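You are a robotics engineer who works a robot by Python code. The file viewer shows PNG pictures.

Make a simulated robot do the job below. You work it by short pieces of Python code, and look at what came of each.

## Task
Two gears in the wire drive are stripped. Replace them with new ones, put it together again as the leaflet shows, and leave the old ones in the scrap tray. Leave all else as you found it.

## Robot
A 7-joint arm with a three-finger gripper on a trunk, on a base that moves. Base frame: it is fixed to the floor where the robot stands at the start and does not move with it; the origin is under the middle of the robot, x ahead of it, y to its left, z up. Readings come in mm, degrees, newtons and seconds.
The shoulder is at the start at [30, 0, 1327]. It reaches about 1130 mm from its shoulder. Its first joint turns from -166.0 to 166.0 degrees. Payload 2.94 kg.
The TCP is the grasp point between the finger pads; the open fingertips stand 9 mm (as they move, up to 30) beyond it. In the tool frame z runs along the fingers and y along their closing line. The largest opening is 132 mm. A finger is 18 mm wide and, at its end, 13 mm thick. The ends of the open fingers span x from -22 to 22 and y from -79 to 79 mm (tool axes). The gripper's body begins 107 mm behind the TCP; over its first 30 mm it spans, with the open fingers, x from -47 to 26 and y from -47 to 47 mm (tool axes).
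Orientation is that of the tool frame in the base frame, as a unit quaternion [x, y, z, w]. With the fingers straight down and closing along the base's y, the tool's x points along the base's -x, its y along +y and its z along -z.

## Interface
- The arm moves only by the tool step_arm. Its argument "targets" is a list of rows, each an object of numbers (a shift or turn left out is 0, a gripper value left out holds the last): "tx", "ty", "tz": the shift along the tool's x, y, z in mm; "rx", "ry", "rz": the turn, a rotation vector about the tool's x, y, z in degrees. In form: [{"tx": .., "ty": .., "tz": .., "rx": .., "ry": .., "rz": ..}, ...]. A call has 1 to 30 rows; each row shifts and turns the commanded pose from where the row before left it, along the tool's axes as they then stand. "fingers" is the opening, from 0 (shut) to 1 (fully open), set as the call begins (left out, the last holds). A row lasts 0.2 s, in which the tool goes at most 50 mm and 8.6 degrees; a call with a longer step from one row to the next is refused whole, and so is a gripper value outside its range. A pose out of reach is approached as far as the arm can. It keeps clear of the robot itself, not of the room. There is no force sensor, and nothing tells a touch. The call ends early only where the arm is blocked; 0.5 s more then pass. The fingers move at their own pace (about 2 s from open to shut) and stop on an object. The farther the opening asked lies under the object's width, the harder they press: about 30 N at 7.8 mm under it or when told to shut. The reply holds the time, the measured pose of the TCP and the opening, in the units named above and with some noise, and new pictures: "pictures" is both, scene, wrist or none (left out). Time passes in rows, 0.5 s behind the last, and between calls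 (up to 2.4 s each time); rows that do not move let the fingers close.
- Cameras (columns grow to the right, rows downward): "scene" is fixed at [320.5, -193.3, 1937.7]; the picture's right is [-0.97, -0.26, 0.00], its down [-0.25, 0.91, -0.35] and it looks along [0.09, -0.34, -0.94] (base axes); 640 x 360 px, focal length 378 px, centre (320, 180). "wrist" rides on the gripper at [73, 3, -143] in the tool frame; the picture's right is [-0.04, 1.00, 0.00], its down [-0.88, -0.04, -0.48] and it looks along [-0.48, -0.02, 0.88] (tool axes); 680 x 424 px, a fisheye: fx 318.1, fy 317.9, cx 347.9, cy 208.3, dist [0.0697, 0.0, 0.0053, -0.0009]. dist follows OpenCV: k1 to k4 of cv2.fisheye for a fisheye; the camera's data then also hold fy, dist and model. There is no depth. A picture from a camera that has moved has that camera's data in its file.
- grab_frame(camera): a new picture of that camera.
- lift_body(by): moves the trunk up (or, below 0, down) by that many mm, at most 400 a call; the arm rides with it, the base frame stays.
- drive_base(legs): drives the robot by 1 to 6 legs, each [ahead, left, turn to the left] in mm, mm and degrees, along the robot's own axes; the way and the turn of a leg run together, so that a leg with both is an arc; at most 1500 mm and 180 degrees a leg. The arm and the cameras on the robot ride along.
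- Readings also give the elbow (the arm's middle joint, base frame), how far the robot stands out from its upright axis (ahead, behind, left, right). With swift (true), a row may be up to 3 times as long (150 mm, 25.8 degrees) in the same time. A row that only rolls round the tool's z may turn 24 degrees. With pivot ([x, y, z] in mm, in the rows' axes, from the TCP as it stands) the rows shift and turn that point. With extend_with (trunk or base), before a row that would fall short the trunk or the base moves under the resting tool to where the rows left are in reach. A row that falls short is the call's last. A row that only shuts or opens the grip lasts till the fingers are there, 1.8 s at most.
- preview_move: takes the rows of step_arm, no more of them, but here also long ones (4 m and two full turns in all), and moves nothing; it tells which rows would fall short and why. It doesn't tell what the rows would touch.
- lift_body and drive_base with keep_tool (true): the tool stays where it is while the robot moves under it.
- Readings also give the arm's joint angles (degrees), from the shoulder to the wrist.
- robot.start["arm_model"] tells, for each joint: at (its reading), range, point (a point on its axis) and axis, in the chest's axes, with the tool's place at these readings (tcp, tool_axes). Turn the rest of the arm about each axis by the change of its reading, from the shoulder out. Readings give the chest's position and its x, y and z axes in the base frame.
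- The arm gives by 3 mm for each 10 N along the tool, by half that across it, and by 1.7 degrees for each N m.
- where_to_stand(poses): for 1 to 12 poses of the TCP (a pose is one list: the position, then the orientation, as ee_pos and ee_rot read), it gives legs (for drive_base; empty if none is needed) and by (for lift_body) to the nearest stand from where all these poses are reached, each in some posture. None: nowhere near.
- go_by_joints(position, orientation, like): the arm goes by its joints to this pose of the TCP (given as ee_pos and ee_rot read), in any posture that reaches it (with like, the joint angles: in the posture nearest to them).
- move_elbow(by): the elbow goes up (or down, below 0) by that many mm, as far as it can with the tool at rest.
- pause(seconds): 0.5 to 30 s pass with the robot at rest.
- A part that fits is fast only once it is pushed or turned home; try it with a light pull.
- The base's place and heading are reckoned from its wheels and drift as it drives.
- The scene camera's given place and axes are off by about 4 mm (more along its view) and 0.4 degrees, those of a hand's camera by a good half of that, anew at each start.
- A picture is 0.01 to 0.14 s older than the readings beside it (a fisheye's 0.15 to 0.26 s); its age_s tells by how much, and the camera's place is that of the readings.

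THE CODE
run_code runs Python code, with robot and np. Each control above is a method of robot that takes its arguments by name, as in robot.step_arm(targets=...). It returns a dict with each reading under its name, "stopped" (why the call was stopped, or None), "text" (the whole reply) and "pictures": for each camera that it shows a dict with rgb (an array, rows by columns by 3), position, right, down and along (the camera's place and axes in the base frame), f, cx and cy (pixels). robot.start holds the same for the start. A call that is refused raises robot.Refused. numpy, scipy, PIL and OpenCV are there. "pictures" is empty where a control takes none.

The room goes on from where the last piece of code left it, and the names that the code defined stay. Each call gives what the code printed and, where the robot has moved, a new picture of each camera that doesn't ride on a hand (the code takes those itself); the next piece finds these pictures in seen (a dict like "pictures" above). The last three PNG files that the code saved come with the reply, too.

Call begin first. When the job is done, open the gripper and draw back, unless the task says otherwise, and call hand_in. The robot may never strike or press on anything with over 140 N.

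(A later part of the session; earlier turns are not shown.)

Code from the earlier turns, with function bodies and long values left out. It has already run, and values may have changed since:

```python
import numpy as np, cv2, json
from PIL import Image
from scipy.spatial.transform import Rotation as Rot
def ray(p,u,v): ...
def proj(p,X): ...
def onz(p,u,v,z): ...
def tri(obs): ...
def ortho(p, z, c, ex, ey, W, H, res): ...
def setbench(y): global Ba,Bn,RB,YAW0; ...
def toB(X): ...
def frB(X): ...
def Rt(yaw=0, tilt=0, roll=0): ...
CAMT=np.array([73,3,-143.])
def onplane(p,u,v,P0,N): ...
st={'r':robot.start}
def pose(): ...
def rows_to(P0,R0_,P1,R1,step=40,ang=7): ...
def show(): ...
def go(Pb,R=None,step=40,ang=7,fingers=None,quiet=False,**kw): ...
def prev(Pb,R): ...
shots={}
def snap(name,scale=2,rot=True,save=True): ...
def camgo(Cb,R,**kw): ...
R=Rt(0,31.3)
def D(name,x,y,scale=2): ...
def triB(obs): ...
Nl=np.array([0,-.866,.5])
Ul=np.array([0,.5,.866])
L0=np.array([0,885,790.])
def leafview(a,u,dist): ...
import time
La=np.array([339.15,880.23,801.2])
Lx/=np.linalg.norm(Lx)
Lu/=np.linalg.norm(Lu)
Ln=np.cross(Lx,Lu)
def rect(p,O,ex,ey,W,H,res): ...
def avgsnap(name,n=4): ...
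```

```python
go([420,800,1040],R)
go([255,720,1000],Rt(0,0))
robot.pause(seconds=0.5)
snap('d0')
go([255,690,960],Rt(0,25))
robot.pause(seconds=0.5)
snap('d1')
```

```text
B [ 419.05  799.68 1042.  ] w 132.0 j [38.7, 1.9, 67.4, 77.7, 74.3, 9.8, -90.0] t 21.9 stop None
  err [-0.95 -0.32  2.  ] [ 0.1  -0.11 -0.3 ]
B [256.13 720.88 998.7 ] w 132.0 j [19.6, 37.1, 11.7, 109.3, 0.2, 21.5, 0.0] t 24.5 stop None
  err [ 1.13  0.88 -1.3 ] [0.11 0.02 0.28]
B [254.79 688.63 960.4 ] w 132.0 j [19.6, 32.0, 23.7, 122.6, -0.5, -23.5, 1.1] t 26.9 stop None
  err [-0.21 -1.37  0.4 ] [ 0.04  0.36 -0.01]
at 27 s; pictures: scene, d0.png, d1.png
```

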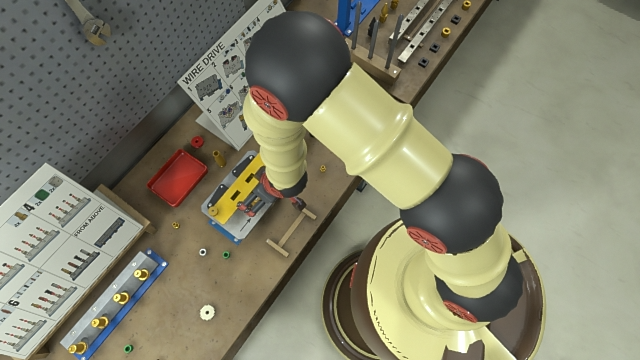

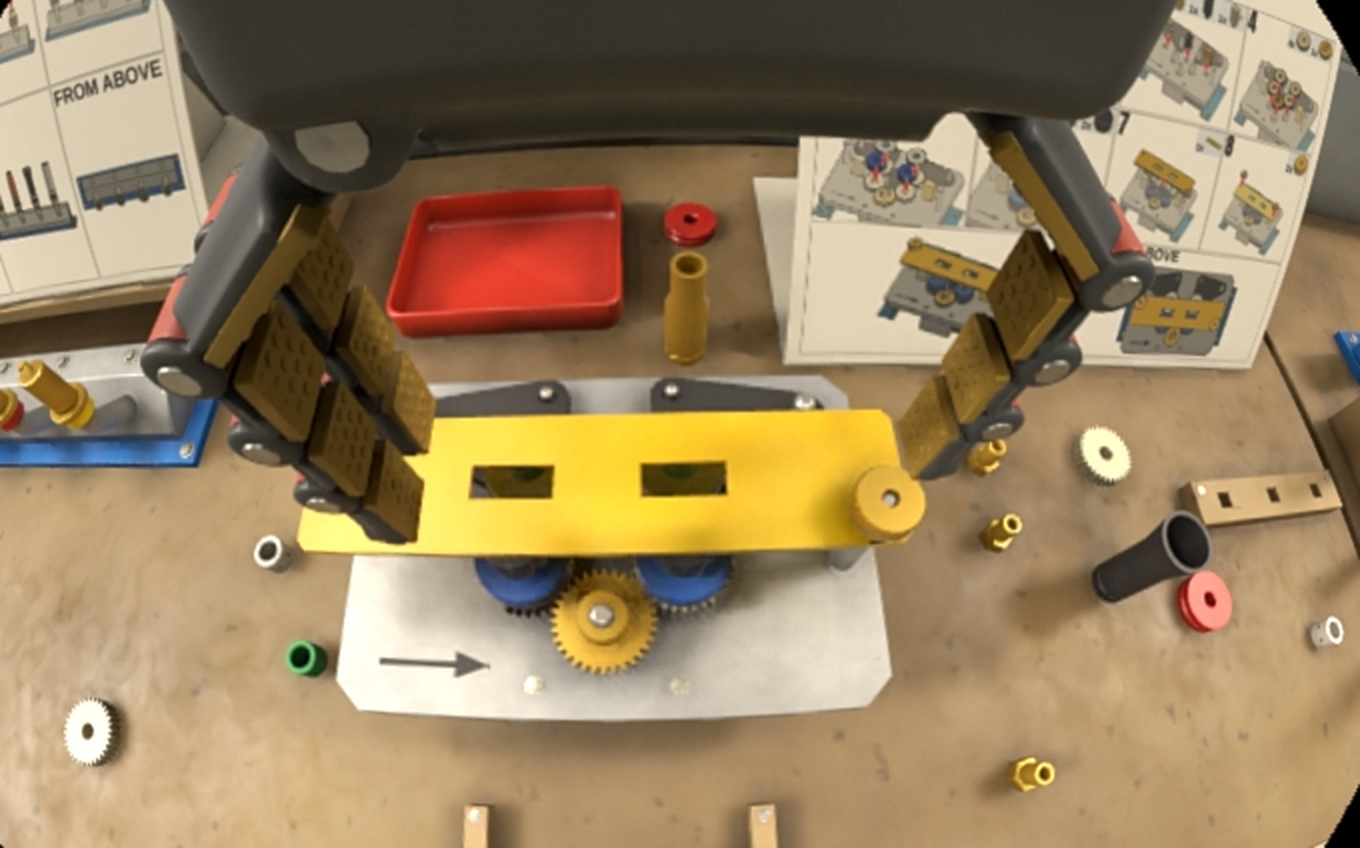

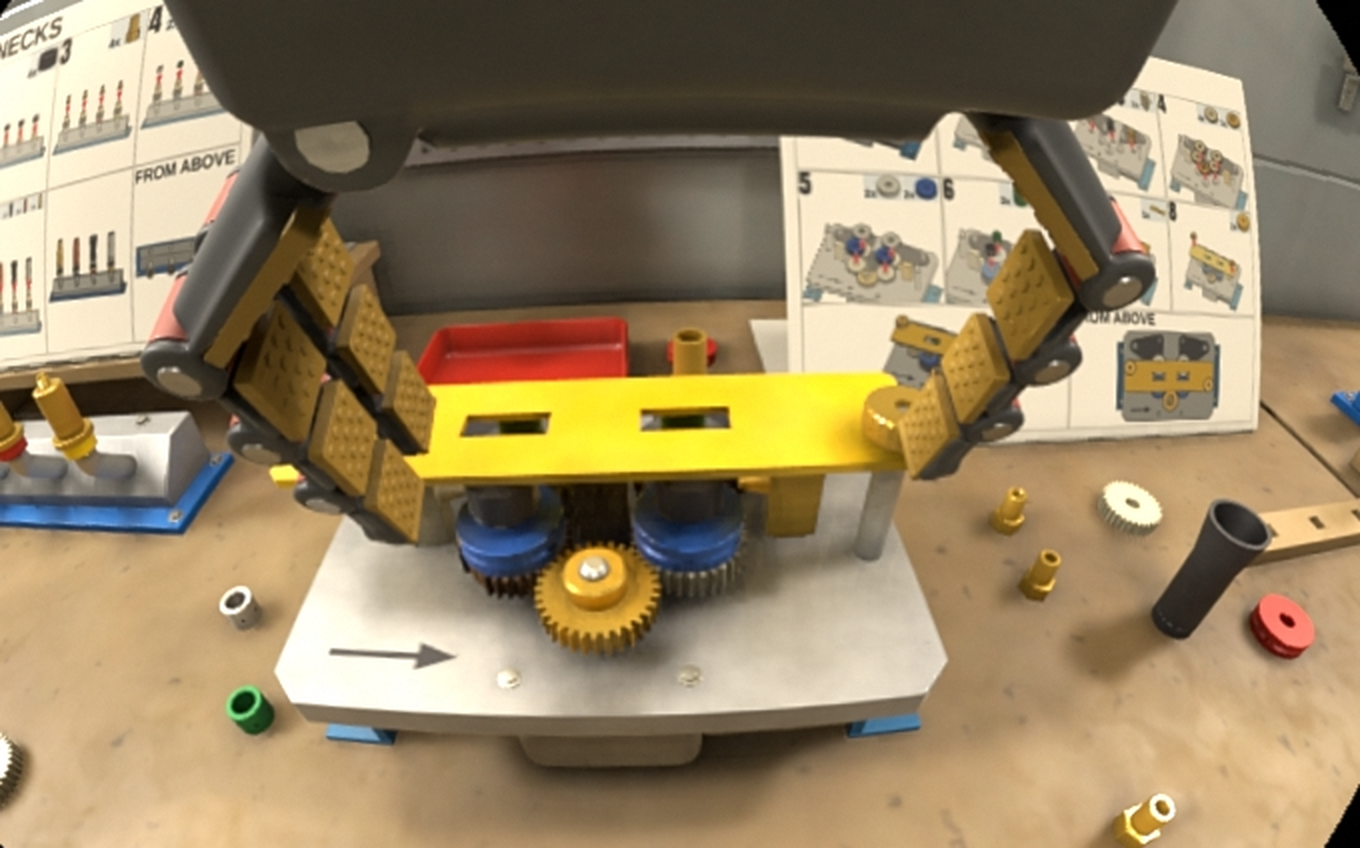

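```python
def zoom(name,x0,y0,x1,y1,out=None,k=None,gamma=1.0):
    # x,y in displayed (rotated, 2x) coordinates
    im=Image.fromarray((255*(shots[name]['rgb']/255.)**gamma).astype(np.uint8)).rotate(180)
    if k is None:k=1400/(x1-x0)
    im=im.resize((int((x1-x0)*k),int((y1-y0)*k)),Image.BICUBIC,box=(x0/2,y0/2,x1/2,y1/2))
    im.save((out or name+'_z')+'.png');return k
print('pinion',triB([D('d0',601,615),D('d1',594,569)]))
print('nutR',triB([D('d0',891,499),D('d1',904,405)]))
print('arrow',triB([D('d0',488,665),D('d1',456,657)]))
print('scr',triB([D('d0',533,685),D('d1',509,678)]))
print('scr',triB([D('d0',680,686),D('d1',690,677)]))
print('win',triB([D('d0',641,464),D('d1',641,410)]))
print('win',triB([D('d0',553,497),D('d1',549,434)]))
print('gearR',triB([D('d0',1106,454),D('d1',1131,502)]))
zoom('d1',400,400,850,700,gamma=0.6)
```

```text
pinion (array([230.53, 697.41, 902.41]), [0.31, 0.31])
nutR (array([334.18, 723.24, 943.66]), [0.0, 0.0])
arrow (array([180.  , 682.37, 874.62]), [0.25, 0.25])
scr (array([199.66, 674.14, 874.41]), [0.49, 0.49])
scr (array([259.93, 672.27, 874.94]), [0.32, 0.32])
win (array([247.82, 747.76, 928.92]), [0.21, 0.21])
win (array([215.7 , 735.51, 929.24]), [0.52, 0.52])
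gearR (array([552.25, 796.49, 809.59]), [1.06, 1.06])
at 27 s; pictures: d1_z.png
```

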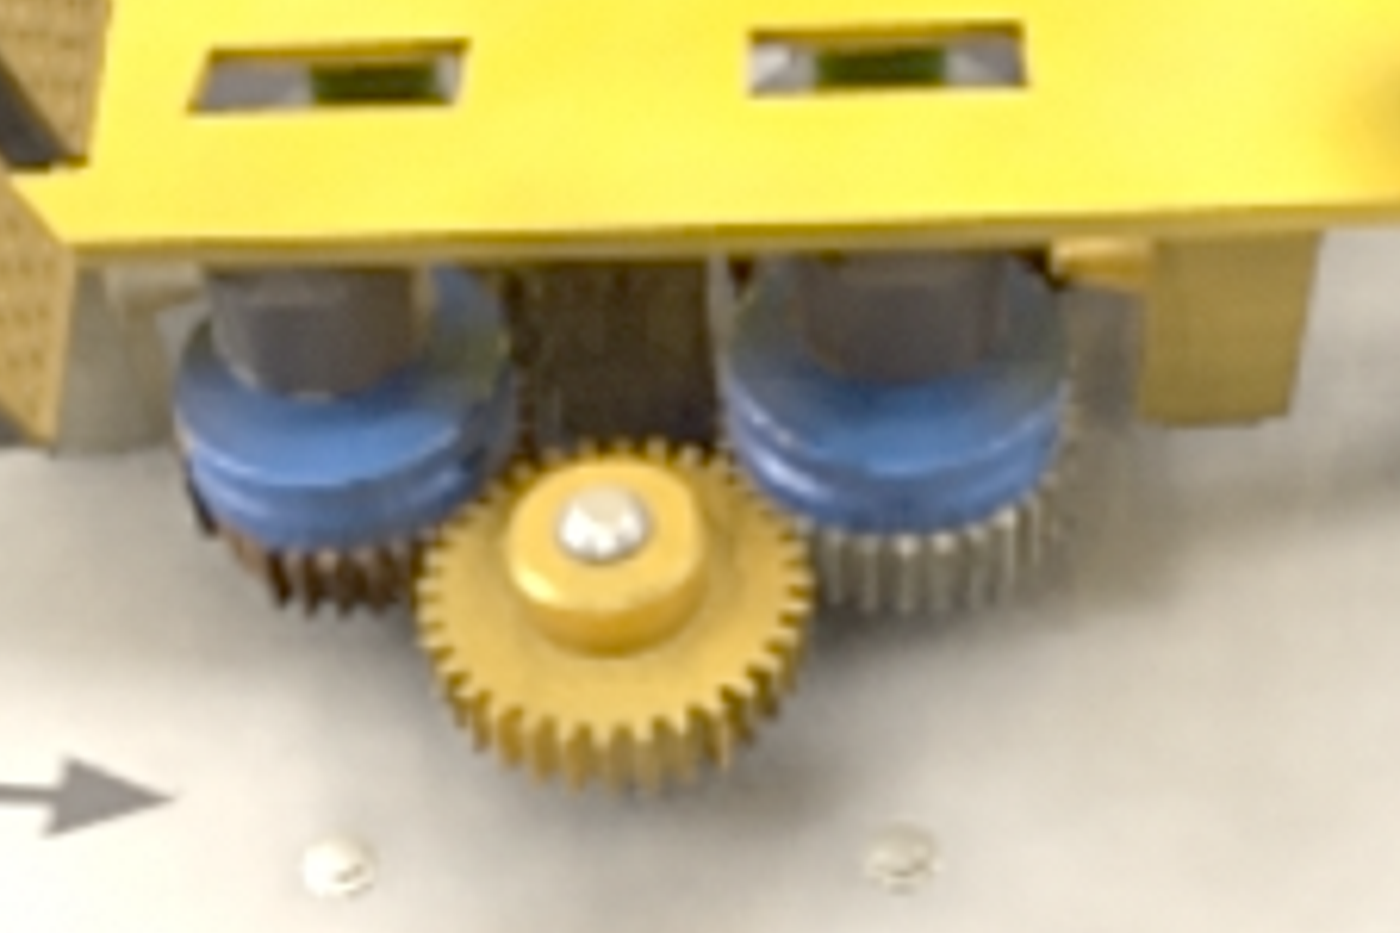

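```python
go([255,660,1040],Rt(0,25))
go([255,600,1060],Rt(0,0))
def grip(f,n=1,**kw):
    r=robot.step_arm(targets=[{}]*n if False else [dict(tx=0)]*n,fingers=f,**kw);st['r']=r;return r['width']
ims=[]
for f in (0.6,0.4,0.3,0.2,0.1,0.0):
    wv=grip(f);robot.pause(seconds=0.8);p=snap('f%02d'%(f*100),save=False);print(f,wv,st['r']['clock'])
    ims.append(np.rot90(p['rgb'],2)[30:330,140:540])
Image.fromarray(np.vstack([np.hstack(ims[:3]),np.hstack(ims[3:])])).resize((1800,900),Image.LANCZOS).save('fing.png')
```

```text
B [ 253.69  661.49 1038.5 ] w 132.0 j [18.9, 18.8, 21.2, 130.9, 2.4, -15.9, -1.4] t 28.6 stop None
  err [-1.31  1.49 -1.5 ] [-0.23 -0.16  0.  ]
B [ 255.07  598.38 1059.2 ] w 132.0 j [19.4, 19.4, 15.5, 127.4, -0.4, 16.9, 0.8] t 30.8 stop None
  err [ 0.07 -1.62 -0.8 ] [ 0.38 -0.17  0.16]
0.6 78.9 32.2
0.4 53.4 34.1
0.3 40.2 35.9
0.2 26.0 37.5
0.1 13.3 39.3
0.0 0.1 40.9
at 42 s; pictures: scene, fing.png
```

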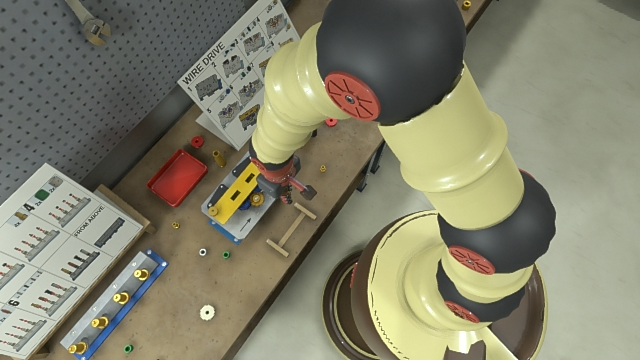

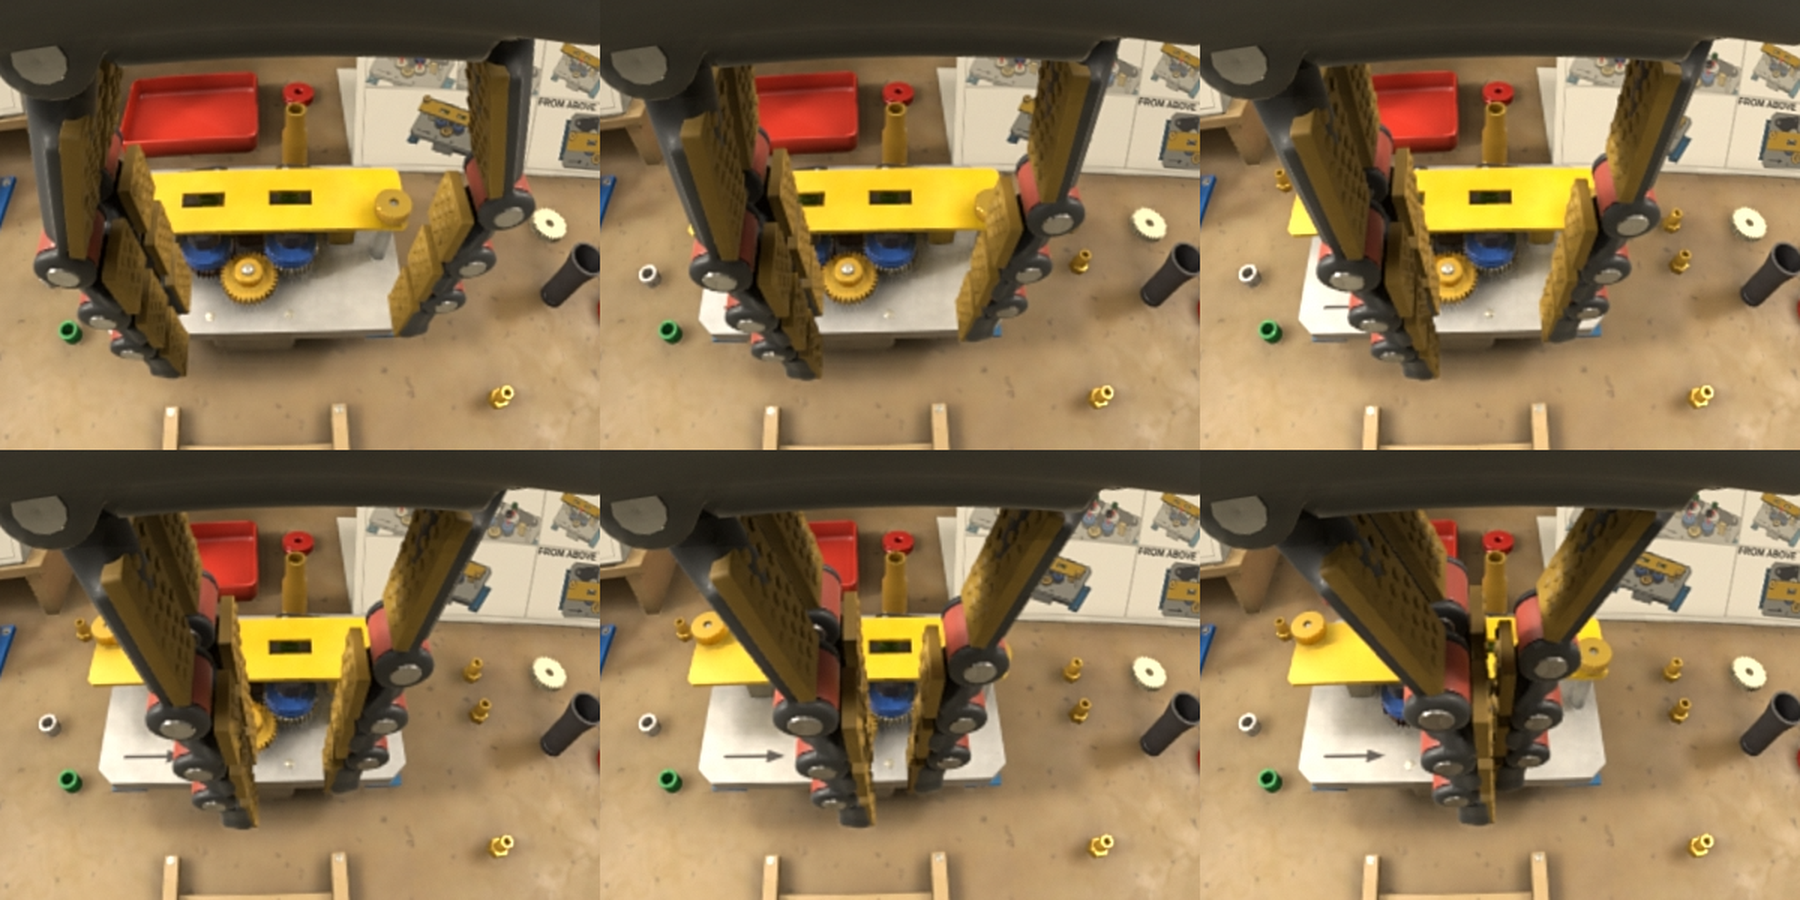

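```python
grip(1.0)
def lookpose(Tb,yaw,tilt,dist,roll=0):
    R=Rt(yaw,tilt,roll);ax=R@np.array([-.48,-.02,.877])
    C=frB(Tb)-ax*dist
    return toB(C-R@CAMT),R
cal=[]
for i,(yaw,tilt,dist,roll) in enumerate([(0,0,320,0),(0,-28,300,0),(45,-10,310,0),(90,0,320,0),(90,-28,300,0),(135,-10,310,0),(60,10,350,0),(0,15,370,0),(-45,-10,310,0),(-90,0,320,0),(-90,-28,300,0),(-135,-10,310,0),(-30,-15,330,20),(30,-15,330,-20)]):
    T,Rv=lookpose([235,735,880],yaw,tilt,dist,roll)
    print(i,T)
    cal.append((T,Rv))
```

```text
0 [ 231.6   654.4  1017.64]
1 [ 232.    728.69 1019.37]
2 [ 269.7   695.78 1020.07]
3 [ 315.6   731.6  1017.64]
4 [ 241.31  732.   1019.37]
5 [ 274.22  769.7  1020.07]
6 [ 338.68  670.52 1024.96]
7 [ 230.6   586.99 1028.23]
8 [ 195.78  700.3  1020.07]
9 [ 154.4   738.4  1017.64]
10 [ 228.69  738.   1019.37]
11 [ 200.3   774.22 1020.07]
12 [ 252.16  671.33 1036.18]
13 [ 212.3   667.39 1033.81]
at 44 s; pictures: scene
```

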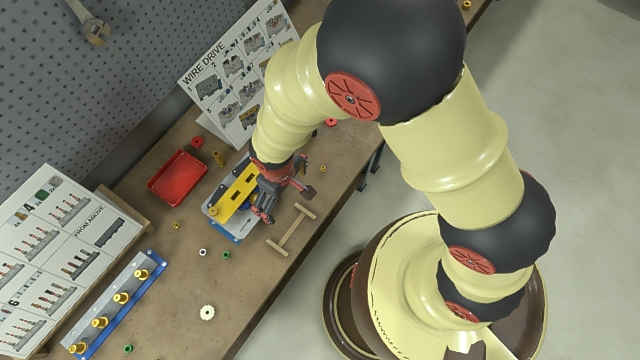

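```python
order=[0,1,2,3,4,5,6,7,8,9,10,11,12,13]
for i in order:
    T,Rv=cal[i]
    r=go(T,Rv,quiet=True)
    if r['stopped']: break
    st['r']=robot.pause(seconds=0.8);show()
    avgsnap('c%d'%i,4)
ims=[np.rot90(shots['c%d'%i]['rgb'],2) for i in (1,3,4,5,9,11)]
Image.fromarray(np.vstack([np.hstack(ims[:2]),np.hstack(ims[2:4]),np.hstack(ims[4:])])).save('cal.png')
```

```text
B [ 232.58  655.74 1016.6 ] w 131.9 j [16.7, 27.8, 15.4, 117.9, 0.0, 18.6, 3.3] t 46.3 stop None
B [ 231.42  728.09 1020.1 ] w 131.9 j [17.7, 49.6, 5.7, 88.3, 1.4, 63.6, 1.0] t 49.3 stop None
B [ 271.04  696.   1021.2 ] w 131.9 j [17.6, 33.6, 12.8, 107.6, -12.4, 33.7, -31.6] t 52.6 stop None
B [ 317.67  732.33 1017.6 ] w 131.9 j [26.0, 34.1, 12.6, 106.8, 0.1, 26.3, -96.4] t 55.4 stop None
B [ 239.69  731.99 1019.1 ] w 131.9 j [4.9, 36.8, 16.4, 100.8, -42.3, 42.3, -38.9] t 58.2 stop None
B [ 273.08  768.67 1021.2 ] w 131.9 j [17.9, 35.9, 9.6, 108.5, -22.5, 19.9, -112.1] t 61.6 stop None
B [ 341.27  670.8  1024.9 ] w 131.9 j [34.9, 28.8, 14.8, 117.1, 31.6, 19.0, -104.7] t 65.4 stop None
B [ 227.86  588.05 1027.9 ] w 131.9 j [14.7, -3.2, 49.6, 118.5, 86.0, -1.1, -80.8] t 69.2 stop None
B [ 221.71  612.   1026.1 ] w 131.9 j [14.1, 28.2, 4.4, 137.4, 94.5, -1.0, -78.8] t 71.1 stop None
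B [ 194.98  658.32 1020.5 ] w 131.9 j [10.6, 40.1, -11.2, 135.6, 162.5, -9.9, -113.4] t 73.6 stop None
B [ 195.45  658.49 1020.6 ] w 131.9 j [10.7, 40.0, -11.1, 135.7, 162.5, -9.3, -113.0] t 75.0 stop None
B [ 196.21  660.47 1020.1 ] w 131.9 j [10.7, 40.2, -11.1, 135.3, 161.9, -9.8, -110.5] t 76.3 stop None
B [ 196.21  660.47 1020.1 ] w 131.9 j [10.7, 40.2, -11.1, 135.3, 161.9, -9.8, -110.5] t 77.4 stop None
B [ 212.19  666.57 1033.3 ] w 131.9 j [1.9, 44.4, -9.9, 124.1, 141.7, -38.1, -160.3] t 81.0 stop None
at 81 s; pictures: scene, cal.png
```

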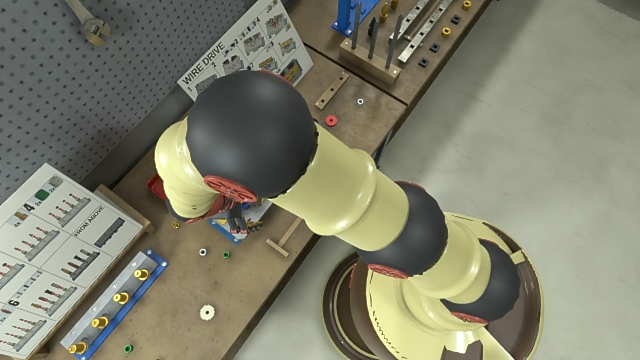

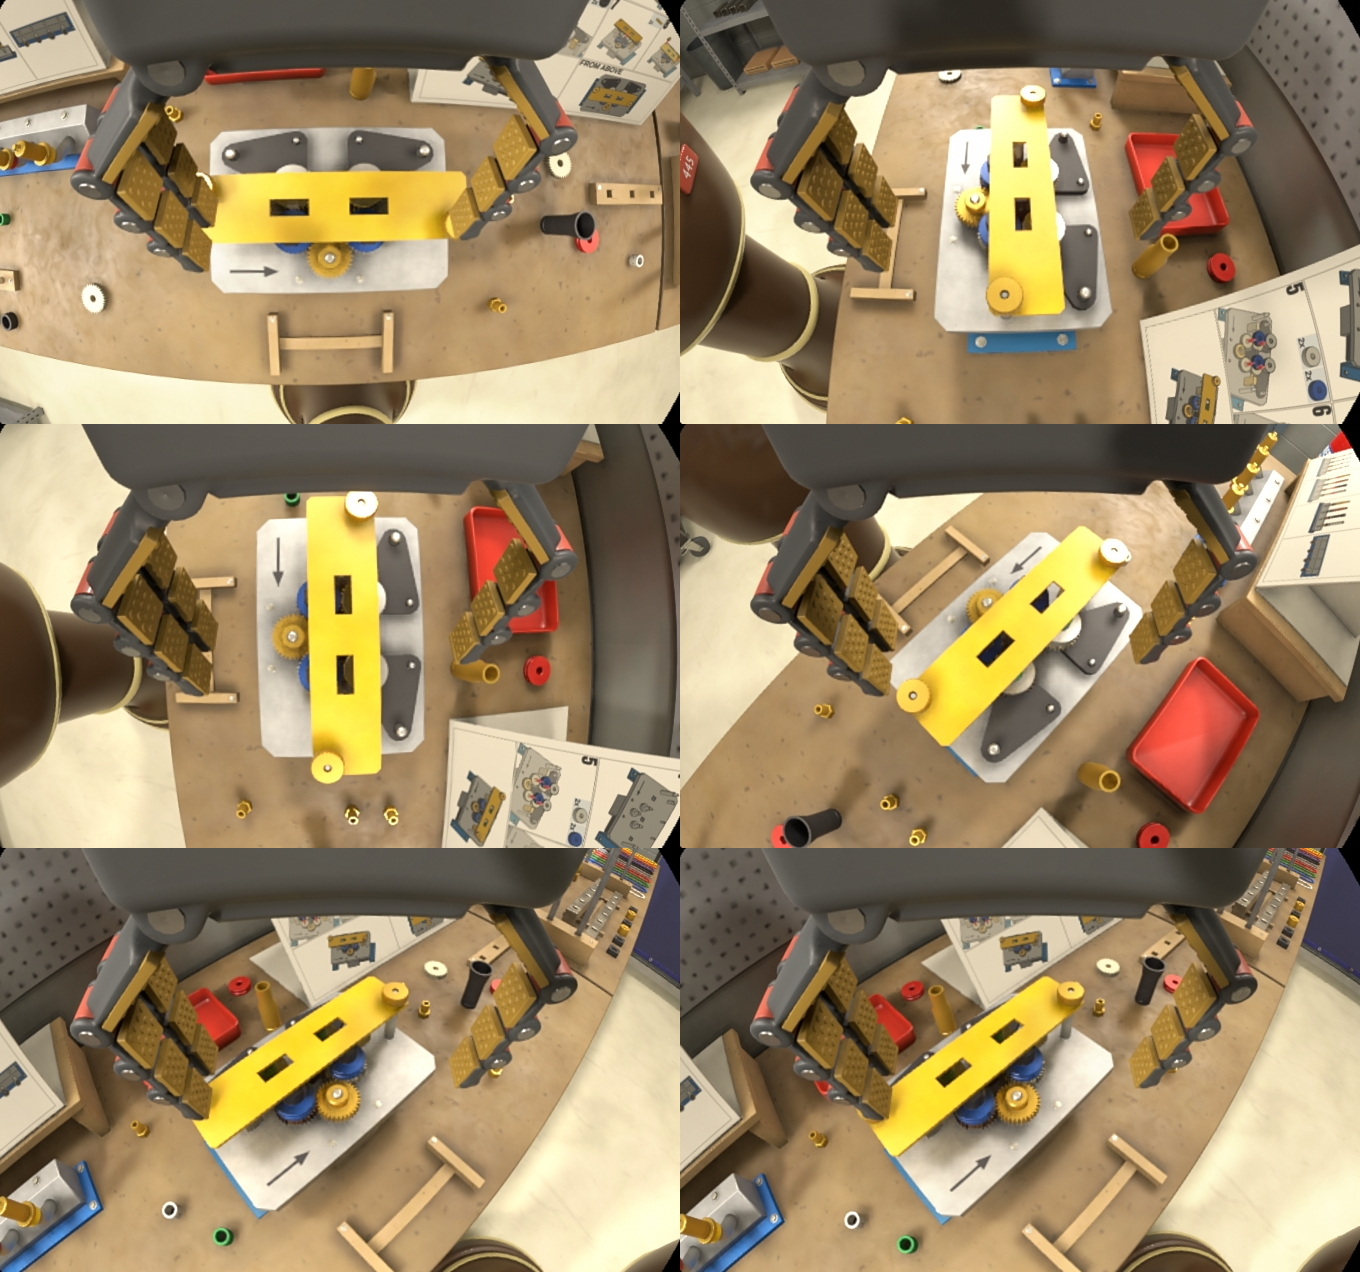

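```python
r=go([212,640,1150])
print(r['text'])
def joints(Pb,R,like):
    r=robot.go_by_joints(position=[float(x) for x in frB(Pb)],orientation=[float(x) for x in Rot.from_matrix(R).as_quat()],like=like);st['r']=r;show();return r
r=joints([235,680,1150],Rt(0,0),[17,25,10,110,0,35,3])
print(r['text'])
```

```text
B [ 213.33  640.88 1152.3 ] w 131.9 j [1.0, 30.2, -12.0, 128.9, 149.2, -47.9, -169.5] t 82.6 stop None
  err [1.33 0.88 2.3 ] [0. 0. 0.]
clock: 82.6
ee_pos: [527.8, -421.5, 1152.3]
ee_rot: [-0.104, 0.971, -0.182, -0.114]
width: 131.9
joint angles: [1.0, 30.2, -12.0, 128.9, 149.2, -47.9, -169.5]
elbow: [310.4, -313.3, 1726.4]
joints allow a turn about the tool's z of: [340.0, 0.0]
trunk travel left (down, up): [-393.0, 147.0]
robot x, y, heading: [56.6, -308.2, -0.2]
stands out: [582.0, 270.0, 270.0, 270.0]
chest position: [63.7, -309.6, 1328.4]
chest axes: [[1.0, -0.0036, -0.0042], [0.0036, 1.0, -0.0007], [0.0042, 0.0007, 1.0]]
B [ 234.52  680.   1149.2 ] w 131.9 j [17.2, 26.2, -8.7, 125.8, 0.3, 36.6, 2.3] t 87.8 stop None
clock: 87.8
ee_pos: [557.2, -454.9, 1149.2]
ee_rot: [0.174, 0.985, 0.001, -0.002]
width: 131.9
joint angles: [17.2, 26.2, -8.7, 125.8, 0.3, 36.6, 2.3]
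elbow: [285.9, -374.6, 1727.4]
trunk travel left (down, up): [-393.0, 147.0]
robot x, y, heading: [56.6, -308.3, -0.2]
stands out: [562.0, 270.0, 270.0, 270.0]
chest position: [64.3, -310.8, 1324.6]
chest axes: [[1.0, -0.0036, -0.0042], [0.0036, 1.0, 0.0002], [0.0042, -0.0002, 1.0]]
at 88 s; pictures: scene
```

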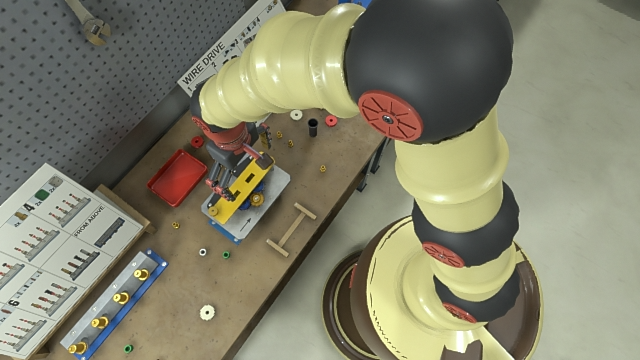

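```python
st['r']=robot.lift_body(by=-150,keep_tool=True);show()
Ps=[];Qs=[]
for i in range(8):
    st['r']=robot.pause(seconds=0.5);P,Rm=pose();Ps.append(toB(P));Qs.append(Rot.from_matrix(Rm@Rt().T).as_rotvec(degrees=True)@RB)
print(np.array(Ps));print(np.array(Qs))
for i in (8,9,10,11):
    T,Rv=cal[i]
    r=go(T,Rv)
    if r['stopped'] or np.linalg.norm(toB(pose()[0])-T)>6: print(r['text']);break
    st['r']=robot.pause(seconds=0.8);show()
    avgsnap('e%d'%i,4)
ims=[np.rot90(shots['e%d'%i]['rgb'],2) for i in (8,9,10,11)]
Image.fromarray(np.vstack([np.hstack(ims[:2]),np.hstack(ims[2:4])])).save('cal.png')
```

```text
B [ 234.15  679.55 1150.9 ] w 131.9 j [17.2, 17.6, -15.5, 120.9, 0.3, 57.0, 2.4] t 90.8 stop None
[[ 234.19  679.46 1150.4 ]
 [ 234.19  679.46 1150.4 ]
 [ 234.83  679.16 1150.1 ]
 [ 234.83  679.16 1150.1 ]
 [ 234.83  679.16 1150.1 ]
 [ 234.83  679.16 1150.1 ]
 [ 234.83  679.16 1150.1 ]
 [ 234.83  679.16 1150.1 ]]
[[-0.27  0.19  0.16]
 [-0.27  0.19  0.16]
 [-0.27  0.19  0.16]
 [-0.27  0.19  0.16]
 [-0.27  0.19  0.16]
 [-0.27  0.19  0.16]
 [-0.27  0.19  0.16]
 [-0.27  0.19  0.16]]
B [ 196.39  701.67 1019.3 ] w 131.9 j [16.6, 29.7, -9.0, 116.8, 9.4, 49.2, 42.0] t 96.7 stop None
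  err [ 0.62  1.37 -0.77] [ 0.07 -0.37 -0.18]
B [ 196.11  701.57 1019.5 ] w 131.9 j [16.6, 29.7, -8.9, 116.7, 9.5, 49.1, 41.8] t 97.5 stop None
B [ 154.6   738.51 1017.6 ] w 131.9 j [9.2, 30.3, -7.9, 114.0, 0.2, 43.3, 100.9] t 99.4 stop None
  err [ 0.2   0.11 -0.04] [ 0.07  0.09 -0.32]
B [ 154.57  738.6  1017.6 ] w 131.9 j [9.2, 30.3, -7.9, 114.0, 0.3, 43.3, 100.8] t 100.2 stop None
B [ 230.11  738.05 1020.9 ] w 131.9 j [30.0, 31.6, -5.7, 113.9, 36.5, 51.4, 54.1] t 101.8 stop None
  err [1.41 0.05 1.53] [-0.05  0.1  -0.11]
B [ 230.14  737.96 1020.9 ] w 131.9 j [29.9, 31.6, -5.7, 113.9, 36.5, 51.3, 54.2] t 102.6 stop None
B [ 198.89  773.66 1020.5 ] w 131.9 j [17.1, 29.0, -6.1, 114.1, 11.5, 35.6, 129.0] t 104.6 stop None
  err [-1.41 -0.56  0.43] [ 0.34 -0.13 -0.25]
B [ 199.14  773.86 1020.  ] w 131.9 j [17.2, 29.0, -6.1, 114.1, 11.6, 35.6, 128.8] t 105.4 stop None
at 105 s; pictures: scene, cal.png
```

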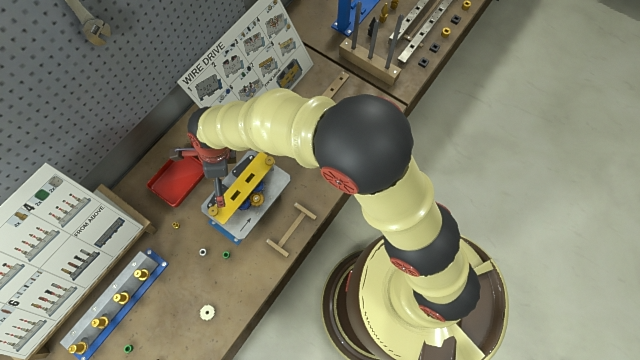

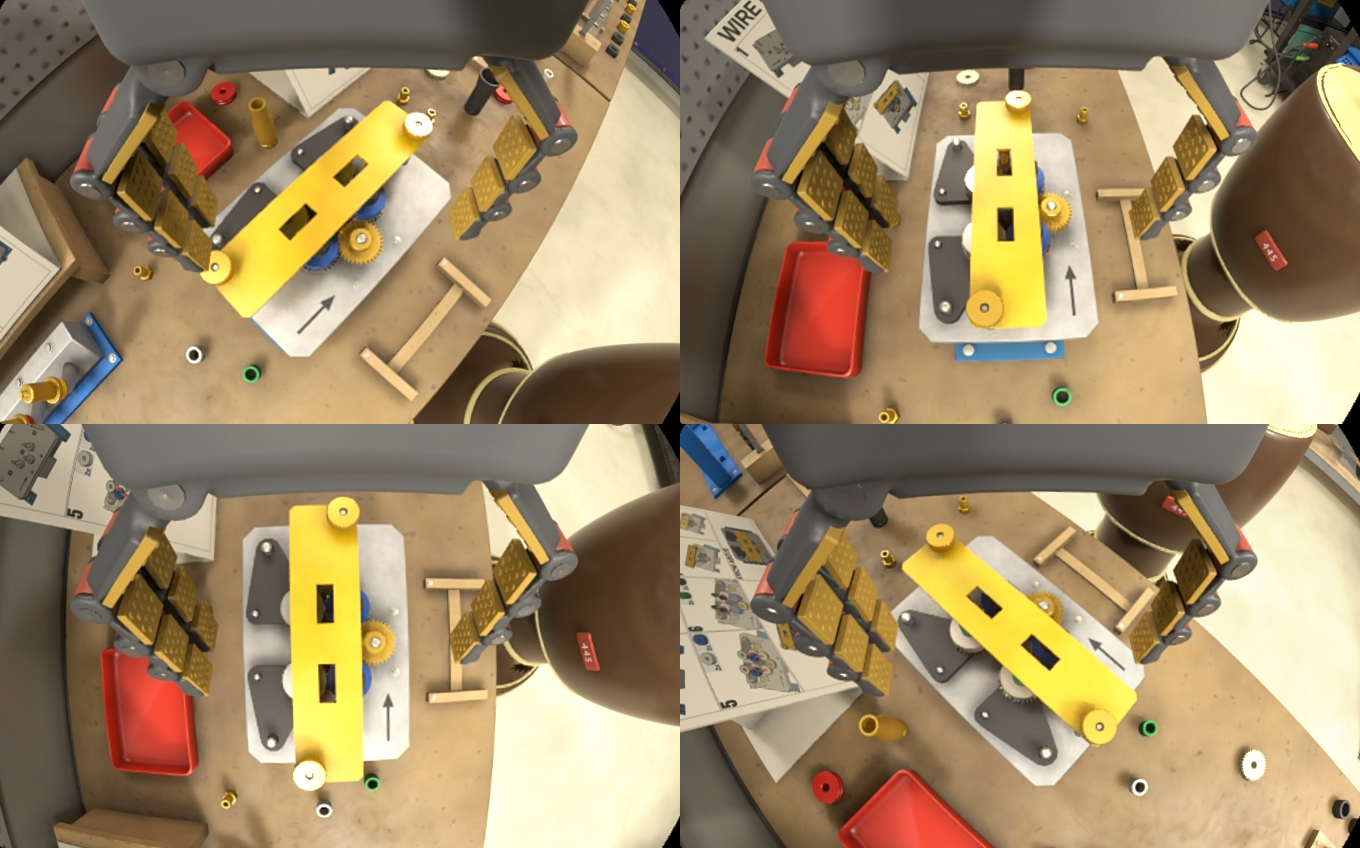

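```python
from scipy.optimize import least_squares
from scipy.sparse import lil_matrix
names=['c0','c1','c2','c3','c4','c5','c6','c7','c8','c9','c13','e8','e9','e10','e11','d0','d1']
# static mask (gripper) from low variance across views + manual polygons
mask=np.ones((424,680),np.uint8)*255
polys=[[(0,0),(680,0),(680,60),(600,62),(585,150),(530,220),(470,245),(445,235),(445,200),(490,110),(478,70),(215,80),(180,100),(222,200),(215,278),(185,278),(140,255),(65,190),(115,75),(0,60)]]
m2=np.ones((424,680),np.uint8)*255
cv2.fillPoly(m2,[np.array([(60,0),(610,0),(600,62),(585,150),(530,220),(470,245),(445,235),(445,200),(490,110),(478,75),(215,80),(180,100),(222,200),(215,278),(185,278),(140,255),(65,190),(115,75)],np.int32)],0)
m2=cv2.erode(m2,np.ones((7,7),np.uint8));mask=np.ascontiguousarray(np.rot90(m2,2))
def rays(p,uv):
    xd=(uv[:,0]-p['cx'])/p['f'];yd=(uv[:,1]-p['cy'])/p['fy'];td=np.maximum(np.hypot(xd,yd),1e-9);k=p['dist'];t=td.copy()
    for i in range(10):
        t-=(t*(1+k[0]*t**2+k[1]*t**4+k[2]*t**6+k[3]*t**8)-td)/(1+3*k[0]*t**2+5*k[1]*t**4+7*k[2]*t**6+9*k[3]*t**8)
    return np.stack([np.sin(t)*xd/td,np.sin(t)*yd/td,np.cos(t)],1)
def camR(p):
    M=np.stack([p['right'],p['down'],p['along']],1);u,_,v=np.linalg.svd(M);return u@v
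sift=cv2.SIFT_create(contrastThreshold=0.02,enable_precise_upscale=True)
F={}
for n in names:
    p=shots[n];g=cv2.cvtColor(p['rgb'],cv2.COLOR_RGB2GRAY)
    kp,de=sift.detectAndCompute(g,mask)
    ok=[i for i,k in enumerate(kp) if k.size<9]
    uv=np.array([kp[i].pt for i in ok]);de=de[ok];de=np.sqrt(de/de.sum(1,keepdims=True))
    F[n]=(uv,de,rays(p,uv))
print({n:len(F[n][0]) for n in names})
pairs=[]
for i,a in enumerate(names):
    for j,b in enumerate(names):
        if j<=i: continue
        pa,pb=shots[a],shots[b]
        dd=np.sqrt(np.maximum(2-2*F[a][1]@F[b][1].T,0))
        for ia in range(len(dd)):
            o=np.argsort(dd[ia])[:2]
            if dd[ia,o[0]]<0.8*dd[ia,o[1]] and np.argmin(dd[:,o[0]])==ia:
                ib=o[0]
                X,e=tri([(pa,*F[a][0][ia]),(pb,*F[b][0][ib])])
                if e[0]<3 and 780<X[2]<1080 and np.linalg.norm(X-pa['position'])<650: pairs.append((i,ia,j,ib))
print(len(pairs))
par={}
def fnd(x):
    while par.setdefault(x,x)!=x:x=par[x]
    return x
key=lambda i,k:(i,round(float(F[names[i]][0][k][0]),1),round(float(F[names[i]][0][k][1]),1))
for i,ia,j,ib in pairs: par[fnd(key(i,ia))]=fnd(key(j,ib))
tr={}
for x in list(par): tr.setdefault(fnd(x),[]).append(x)
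tracks=[t for t in tr.values() if len(t)>=3 and len({x[0] for x in t})==len(t)]
print(len(tracks),np.bincount([len(t) for t in tracks]))
```

```text
{'c0': 762, 'c1': 693, 'c2': 1009, 'c3': 776, 'c4': 571, 'c5': 624, 'c6': 1061, 'c7': 865, 'c8': 944, 'c9': 803, 'c13': 1117, 'e8': 566, 'e9': 597, 'e10': 383, 'e11': 764, 'd0': 869, 'd1': 919}
6418
678 [  0   0   0 292 167  87  47  35  22  14   4   0   7   0   0   2   0   1]
at 105 s; pictures: none, as the robot has not moved
```

```python
oi=[];oj=[];ouv=[];X0=[]
for j,t in enumerate(tracks):
    X,e=tri([(shots[names[i]],u,v) for i,u,v in t]);X0.append(X)
    for i,u,v in t: oi.append(i);oj.append(j);ouv.append((u,v))
oi=np.array(oi);oj=np.array(oj);ouv=np.array(ouv);X0=np.array(X0)
orr=rays(shots['c0'],ouv)
Cs=np.array([shots[n]['position'] for n in names]);Rs=np.array([camR(shots[n]) for n in names])
N=len(names);M=len(tracks)
def res(x,sp=0.5,sr=0.12):
    dr=Rot.from_rotvec(x[:3],degrees=True).as_matrix();dt=x[3:6]
    v=x[6:6+6*N].reshape(N,6);X=x[6+6*N:].reshape(M,3)
    Rv=Rs@dr@Rot.from_rotvec(v[:,:3],degrees=True).as_matrix();C=Cs+Rs@dt+v[:,3:]
    d=np.einsum('kij,ki->kj',Rv[oi],X[oj]-C[oi]);d/=np.linalg.norm(d,axis=1,keepdims=True)
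    e=(d-orr)*318/0.4
    n=np.linalg.norm(e,axis=1,keepdims=True);e=e*np.sqrt(np.log1p(n**2/2)*2)/np.maximum(n,1e-9)
    return np.concatenate([e.ravel(),(v[:,:3]/sr).ravel(),(v[:,3:]/sp).ravel()])
K=len(oi);S=lil_matrix((3*K+6*N,6+6*N+3*M),dtype=int)
for k in range(K):
    S[3*k:3*k+3,:6]=1;S[3*k:3*k+3,6+6*oi[k]:12+6*oi[k]]=1;S[3*k:3*k+3,6+6*N+3*oj[k]:9+6*N+3*oj[k]]=1
for i in range(N):
    for c in range(3): S[3*K+3*i+c,6+6*i+c]=1;S[3*K+3*N+3*i+c,9+6*i+c]=1
from scipy.optimize._numdiff import approx_derivative, group_columns
import scipy.sparse as sp_, scipy.sparse.linalg as spl
def gn(res,x,S,it=25):
    S=S.tocsr();g=group_columns(S);lam=1e-3;r=res(x)
    for k in range(it):
        J=approx_derivative(res,x,method='2-point',abs_step=1e-5,sparsity=(S,g));H=(J.T@J).tocsc();b=J.T@r
        for q in range(8):
            dx=-spl.spsolve(H+lam*sp_.diags(H.diagonal()+1e-6).tocsc(),b);r2=res(x+dx)
            if r2@r2<r@r: x=x+dx;r=r2;lam=max(lam/10,1e-9);break
            lam*=10
    return x,r
x0=np.concatenate([np.zeros(6+6*N),X0.ravel()])
t0=time.time();xs,rr=gn(res,x0,S);print(time.time()-t0)
print('mount',xs[:6]);print(xs[6:6+6*N].reshape(N,6))
print('median px',np.median(np.linalg.norm(rr[:3*K].reshape(K,3),axis=1))*0.4)
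XB=toB(xs[6+6*N:].reshape(M,3));print(np.histogram(XB[:,2],bins=np.arange(790,950,4)))
```

```text
9.352298498153687
mount [-0.18 -0.08 -0.25  1.86  0.39 -2.06]
[[-0.02  0.   -0.11  1.33 -0.47 -0.29]
 [-0.04  0.15  0.08  0.32  0.83  0.29]
 [-0.1  -0.01  0.04  0.21  0.36  0.67]
 [-0.08 -0.03  0.03 -0.1  -0.16  0.86]
 [-0.08  0.01  0.06  0.54  0.1  -0.09]
 [ 0.03 -0.02  0.09 -0.38 -0.52  0.23]
 [ 0.08  0.13  0.07 -0.48 -0.15 -0.21]
 [-0.01 -0.03 -0.09  0.13 -0.33  0.2 ]
 [-0.02  0.01  0.04 -0.57 -0.75 -0.3 ]
 [ 0.05  0.05 -0.03 -0.13  0.28 -0.64]
 [ 0.05  0.01  0.02  0.03  0.51 -0.64]
 [ 0.03  0.01 -0.07 -0.12  0.73  0.67]
 [-0.01 -0.07 -0.04 -0.49 -0.16  0.04]
 [ 0.11 -0.05 -0.01 -0.68  0.96 -0.22]
 [ 0.06 -0.04 -0.01  0.47 -0.65 -0.67]
 [ 0.02 -0.06  0.   -0.08 -0.47 -0.16]
 [-0.09 -0.05 -0.08  0.01 -0.11  0.25]]
median px 0.1774737961208887
(array([ 2,  5, 82, 32, 24, 29, 21,  9,  9, 11, 12,  1, 10,  7,  5,  9, 10,  5, 11,  4, 11, 17, 15, 15, 14, 26, 19, 16, 15, 15, 13, 10,  6,  8,  8, 11,  9, 10,
        7]), array([790, 794, 798, 802, 806, 810, 814, 818, 822, 826, 830, 834, 838, 842, 846, 850, 854, 858, 862, 866, 870, 874, 878, 882, 886, 890, 894, 898, 902, 906,
       910, 914, 918, 922, 926, 930, 934, 938, 942, 946]))
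at 105 s; pictures: none, as the robot has not moved
```

```python
MdR=Rot.from_rotvec(xs[:3],degrees=True).as_matrix();Mdt=xs[3:6].copy()
def setcam(p,C,Rv):
    p['position']=C;p['right'],p['down'],p['along']=Rv[:,0],Rv[:,1],Rv[:,2]
# nominal camera in tool frame
CRs=[];CTs=[]
for n in names[:15]:
    P,Rm=shots[n]['ee'];CRs.append(Rm.T@camR(shots[n]));CTs.append(Rm.T@(shots[n]['position']-P))
CR0=Rot.from_matrix(np.array(CRs)).mean().as_matrix();CT0=np.mean(CTs,0);print(CT0,np.std(CTs,0));print(CR0)
CR=CR0@MdR;CT=CT0+CR0@Mdt;print(CT)
V=xs[6:6+6*N].reshape(N,6)
for i,n in enumerate(names):
    setcam(shots[n],Cs[i]+Rs[i]@Mdt+V[i,3:],Rs[i]@MdR@Rot.from_rotvec(V[i,:3],degrees=True).as_matrix())
XW=xs[6+6*N:].reshape(M,3)
err=np.linalg.norm(rr[:3*K].reshape(K,3),axis=1)
lut={}
for i in range(N):
    for k in range(len(F[names[i]][0])): lut.setdefault(key(i,k),[]).append(F[names[i]][1][k])
MAP=[]
for j,t in enumerate(tracks):
    if np.max(err[oj==j])>1.8: continue
    dirs=np.array([(XW[j]-shots[names[i]]['position']) for i,_,_ in t]);dirs/=np.linalg.norm(dirs,axis=1,keepdims=True)
    if (dirs@dirs.T).min()>np.cos(np.radians(10)): continue
    b=toB(XW[j])
    if 110<b[0]<360 and 660<b[1]<800 and b[2]>880: continue
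    MAP.append((XW[j],np.array([d for x in t for d in lut[x]])))
print(len(MAP))
def rz(n,c,z,W=1400,H=1000,res=0.2):
    return rect(shots[n],[c[0],c[1],z],[1,0,0],[0,1,0],W,H,res)
def grid(im,c,res,step=10,lab=20):
    im=im.copy();H,W=im.shape[:2]
    for a in np.arange(np.ceil((c[0]-W/2*res)/step)*step,c[0]+W/2*res,step):
        x=int(round(W/2+(a-c[0])/res));cv2.line(im,(x,0),(x,10),(0,255,255),1)
        if a%lab==0:cv2.putText(im,str(int(a)),(x-14,24),0,0.45,(0,255,255),1)
        for b in np.arange(np.ceil((c[1]-H/2*res)/step)*step,c[1]+H/2*res,step):
            y=int(round(H/2-(b-c[1])/res));cv2.circle(im,(x,y),1,(0,255,255),-1)
            if b%lab==0:cv2.putText(im,str(int(b)),(2,y+4),0,0.45,(0,255,255),1)
    return im
Image.fromarray(grid(rz('c4',(232,745),929),(232,745),0.2)).save('o1.png')
Image.fromarray(grid(rz('e10',(232,745),874.5),(232,745),0.2)).save('o2.png')
```

```text
[  73.13    3.45 -143.94] [1.07 1.13 0.66]
[[-0.04 -0.88 -0.47]
 [ 1.   -0.04 -0.02]
 [-0.   -0.48  0.88]]
[  73.69    5.34 -145.94]
463
at 105 s; pictures: o1.png, o2.png
```

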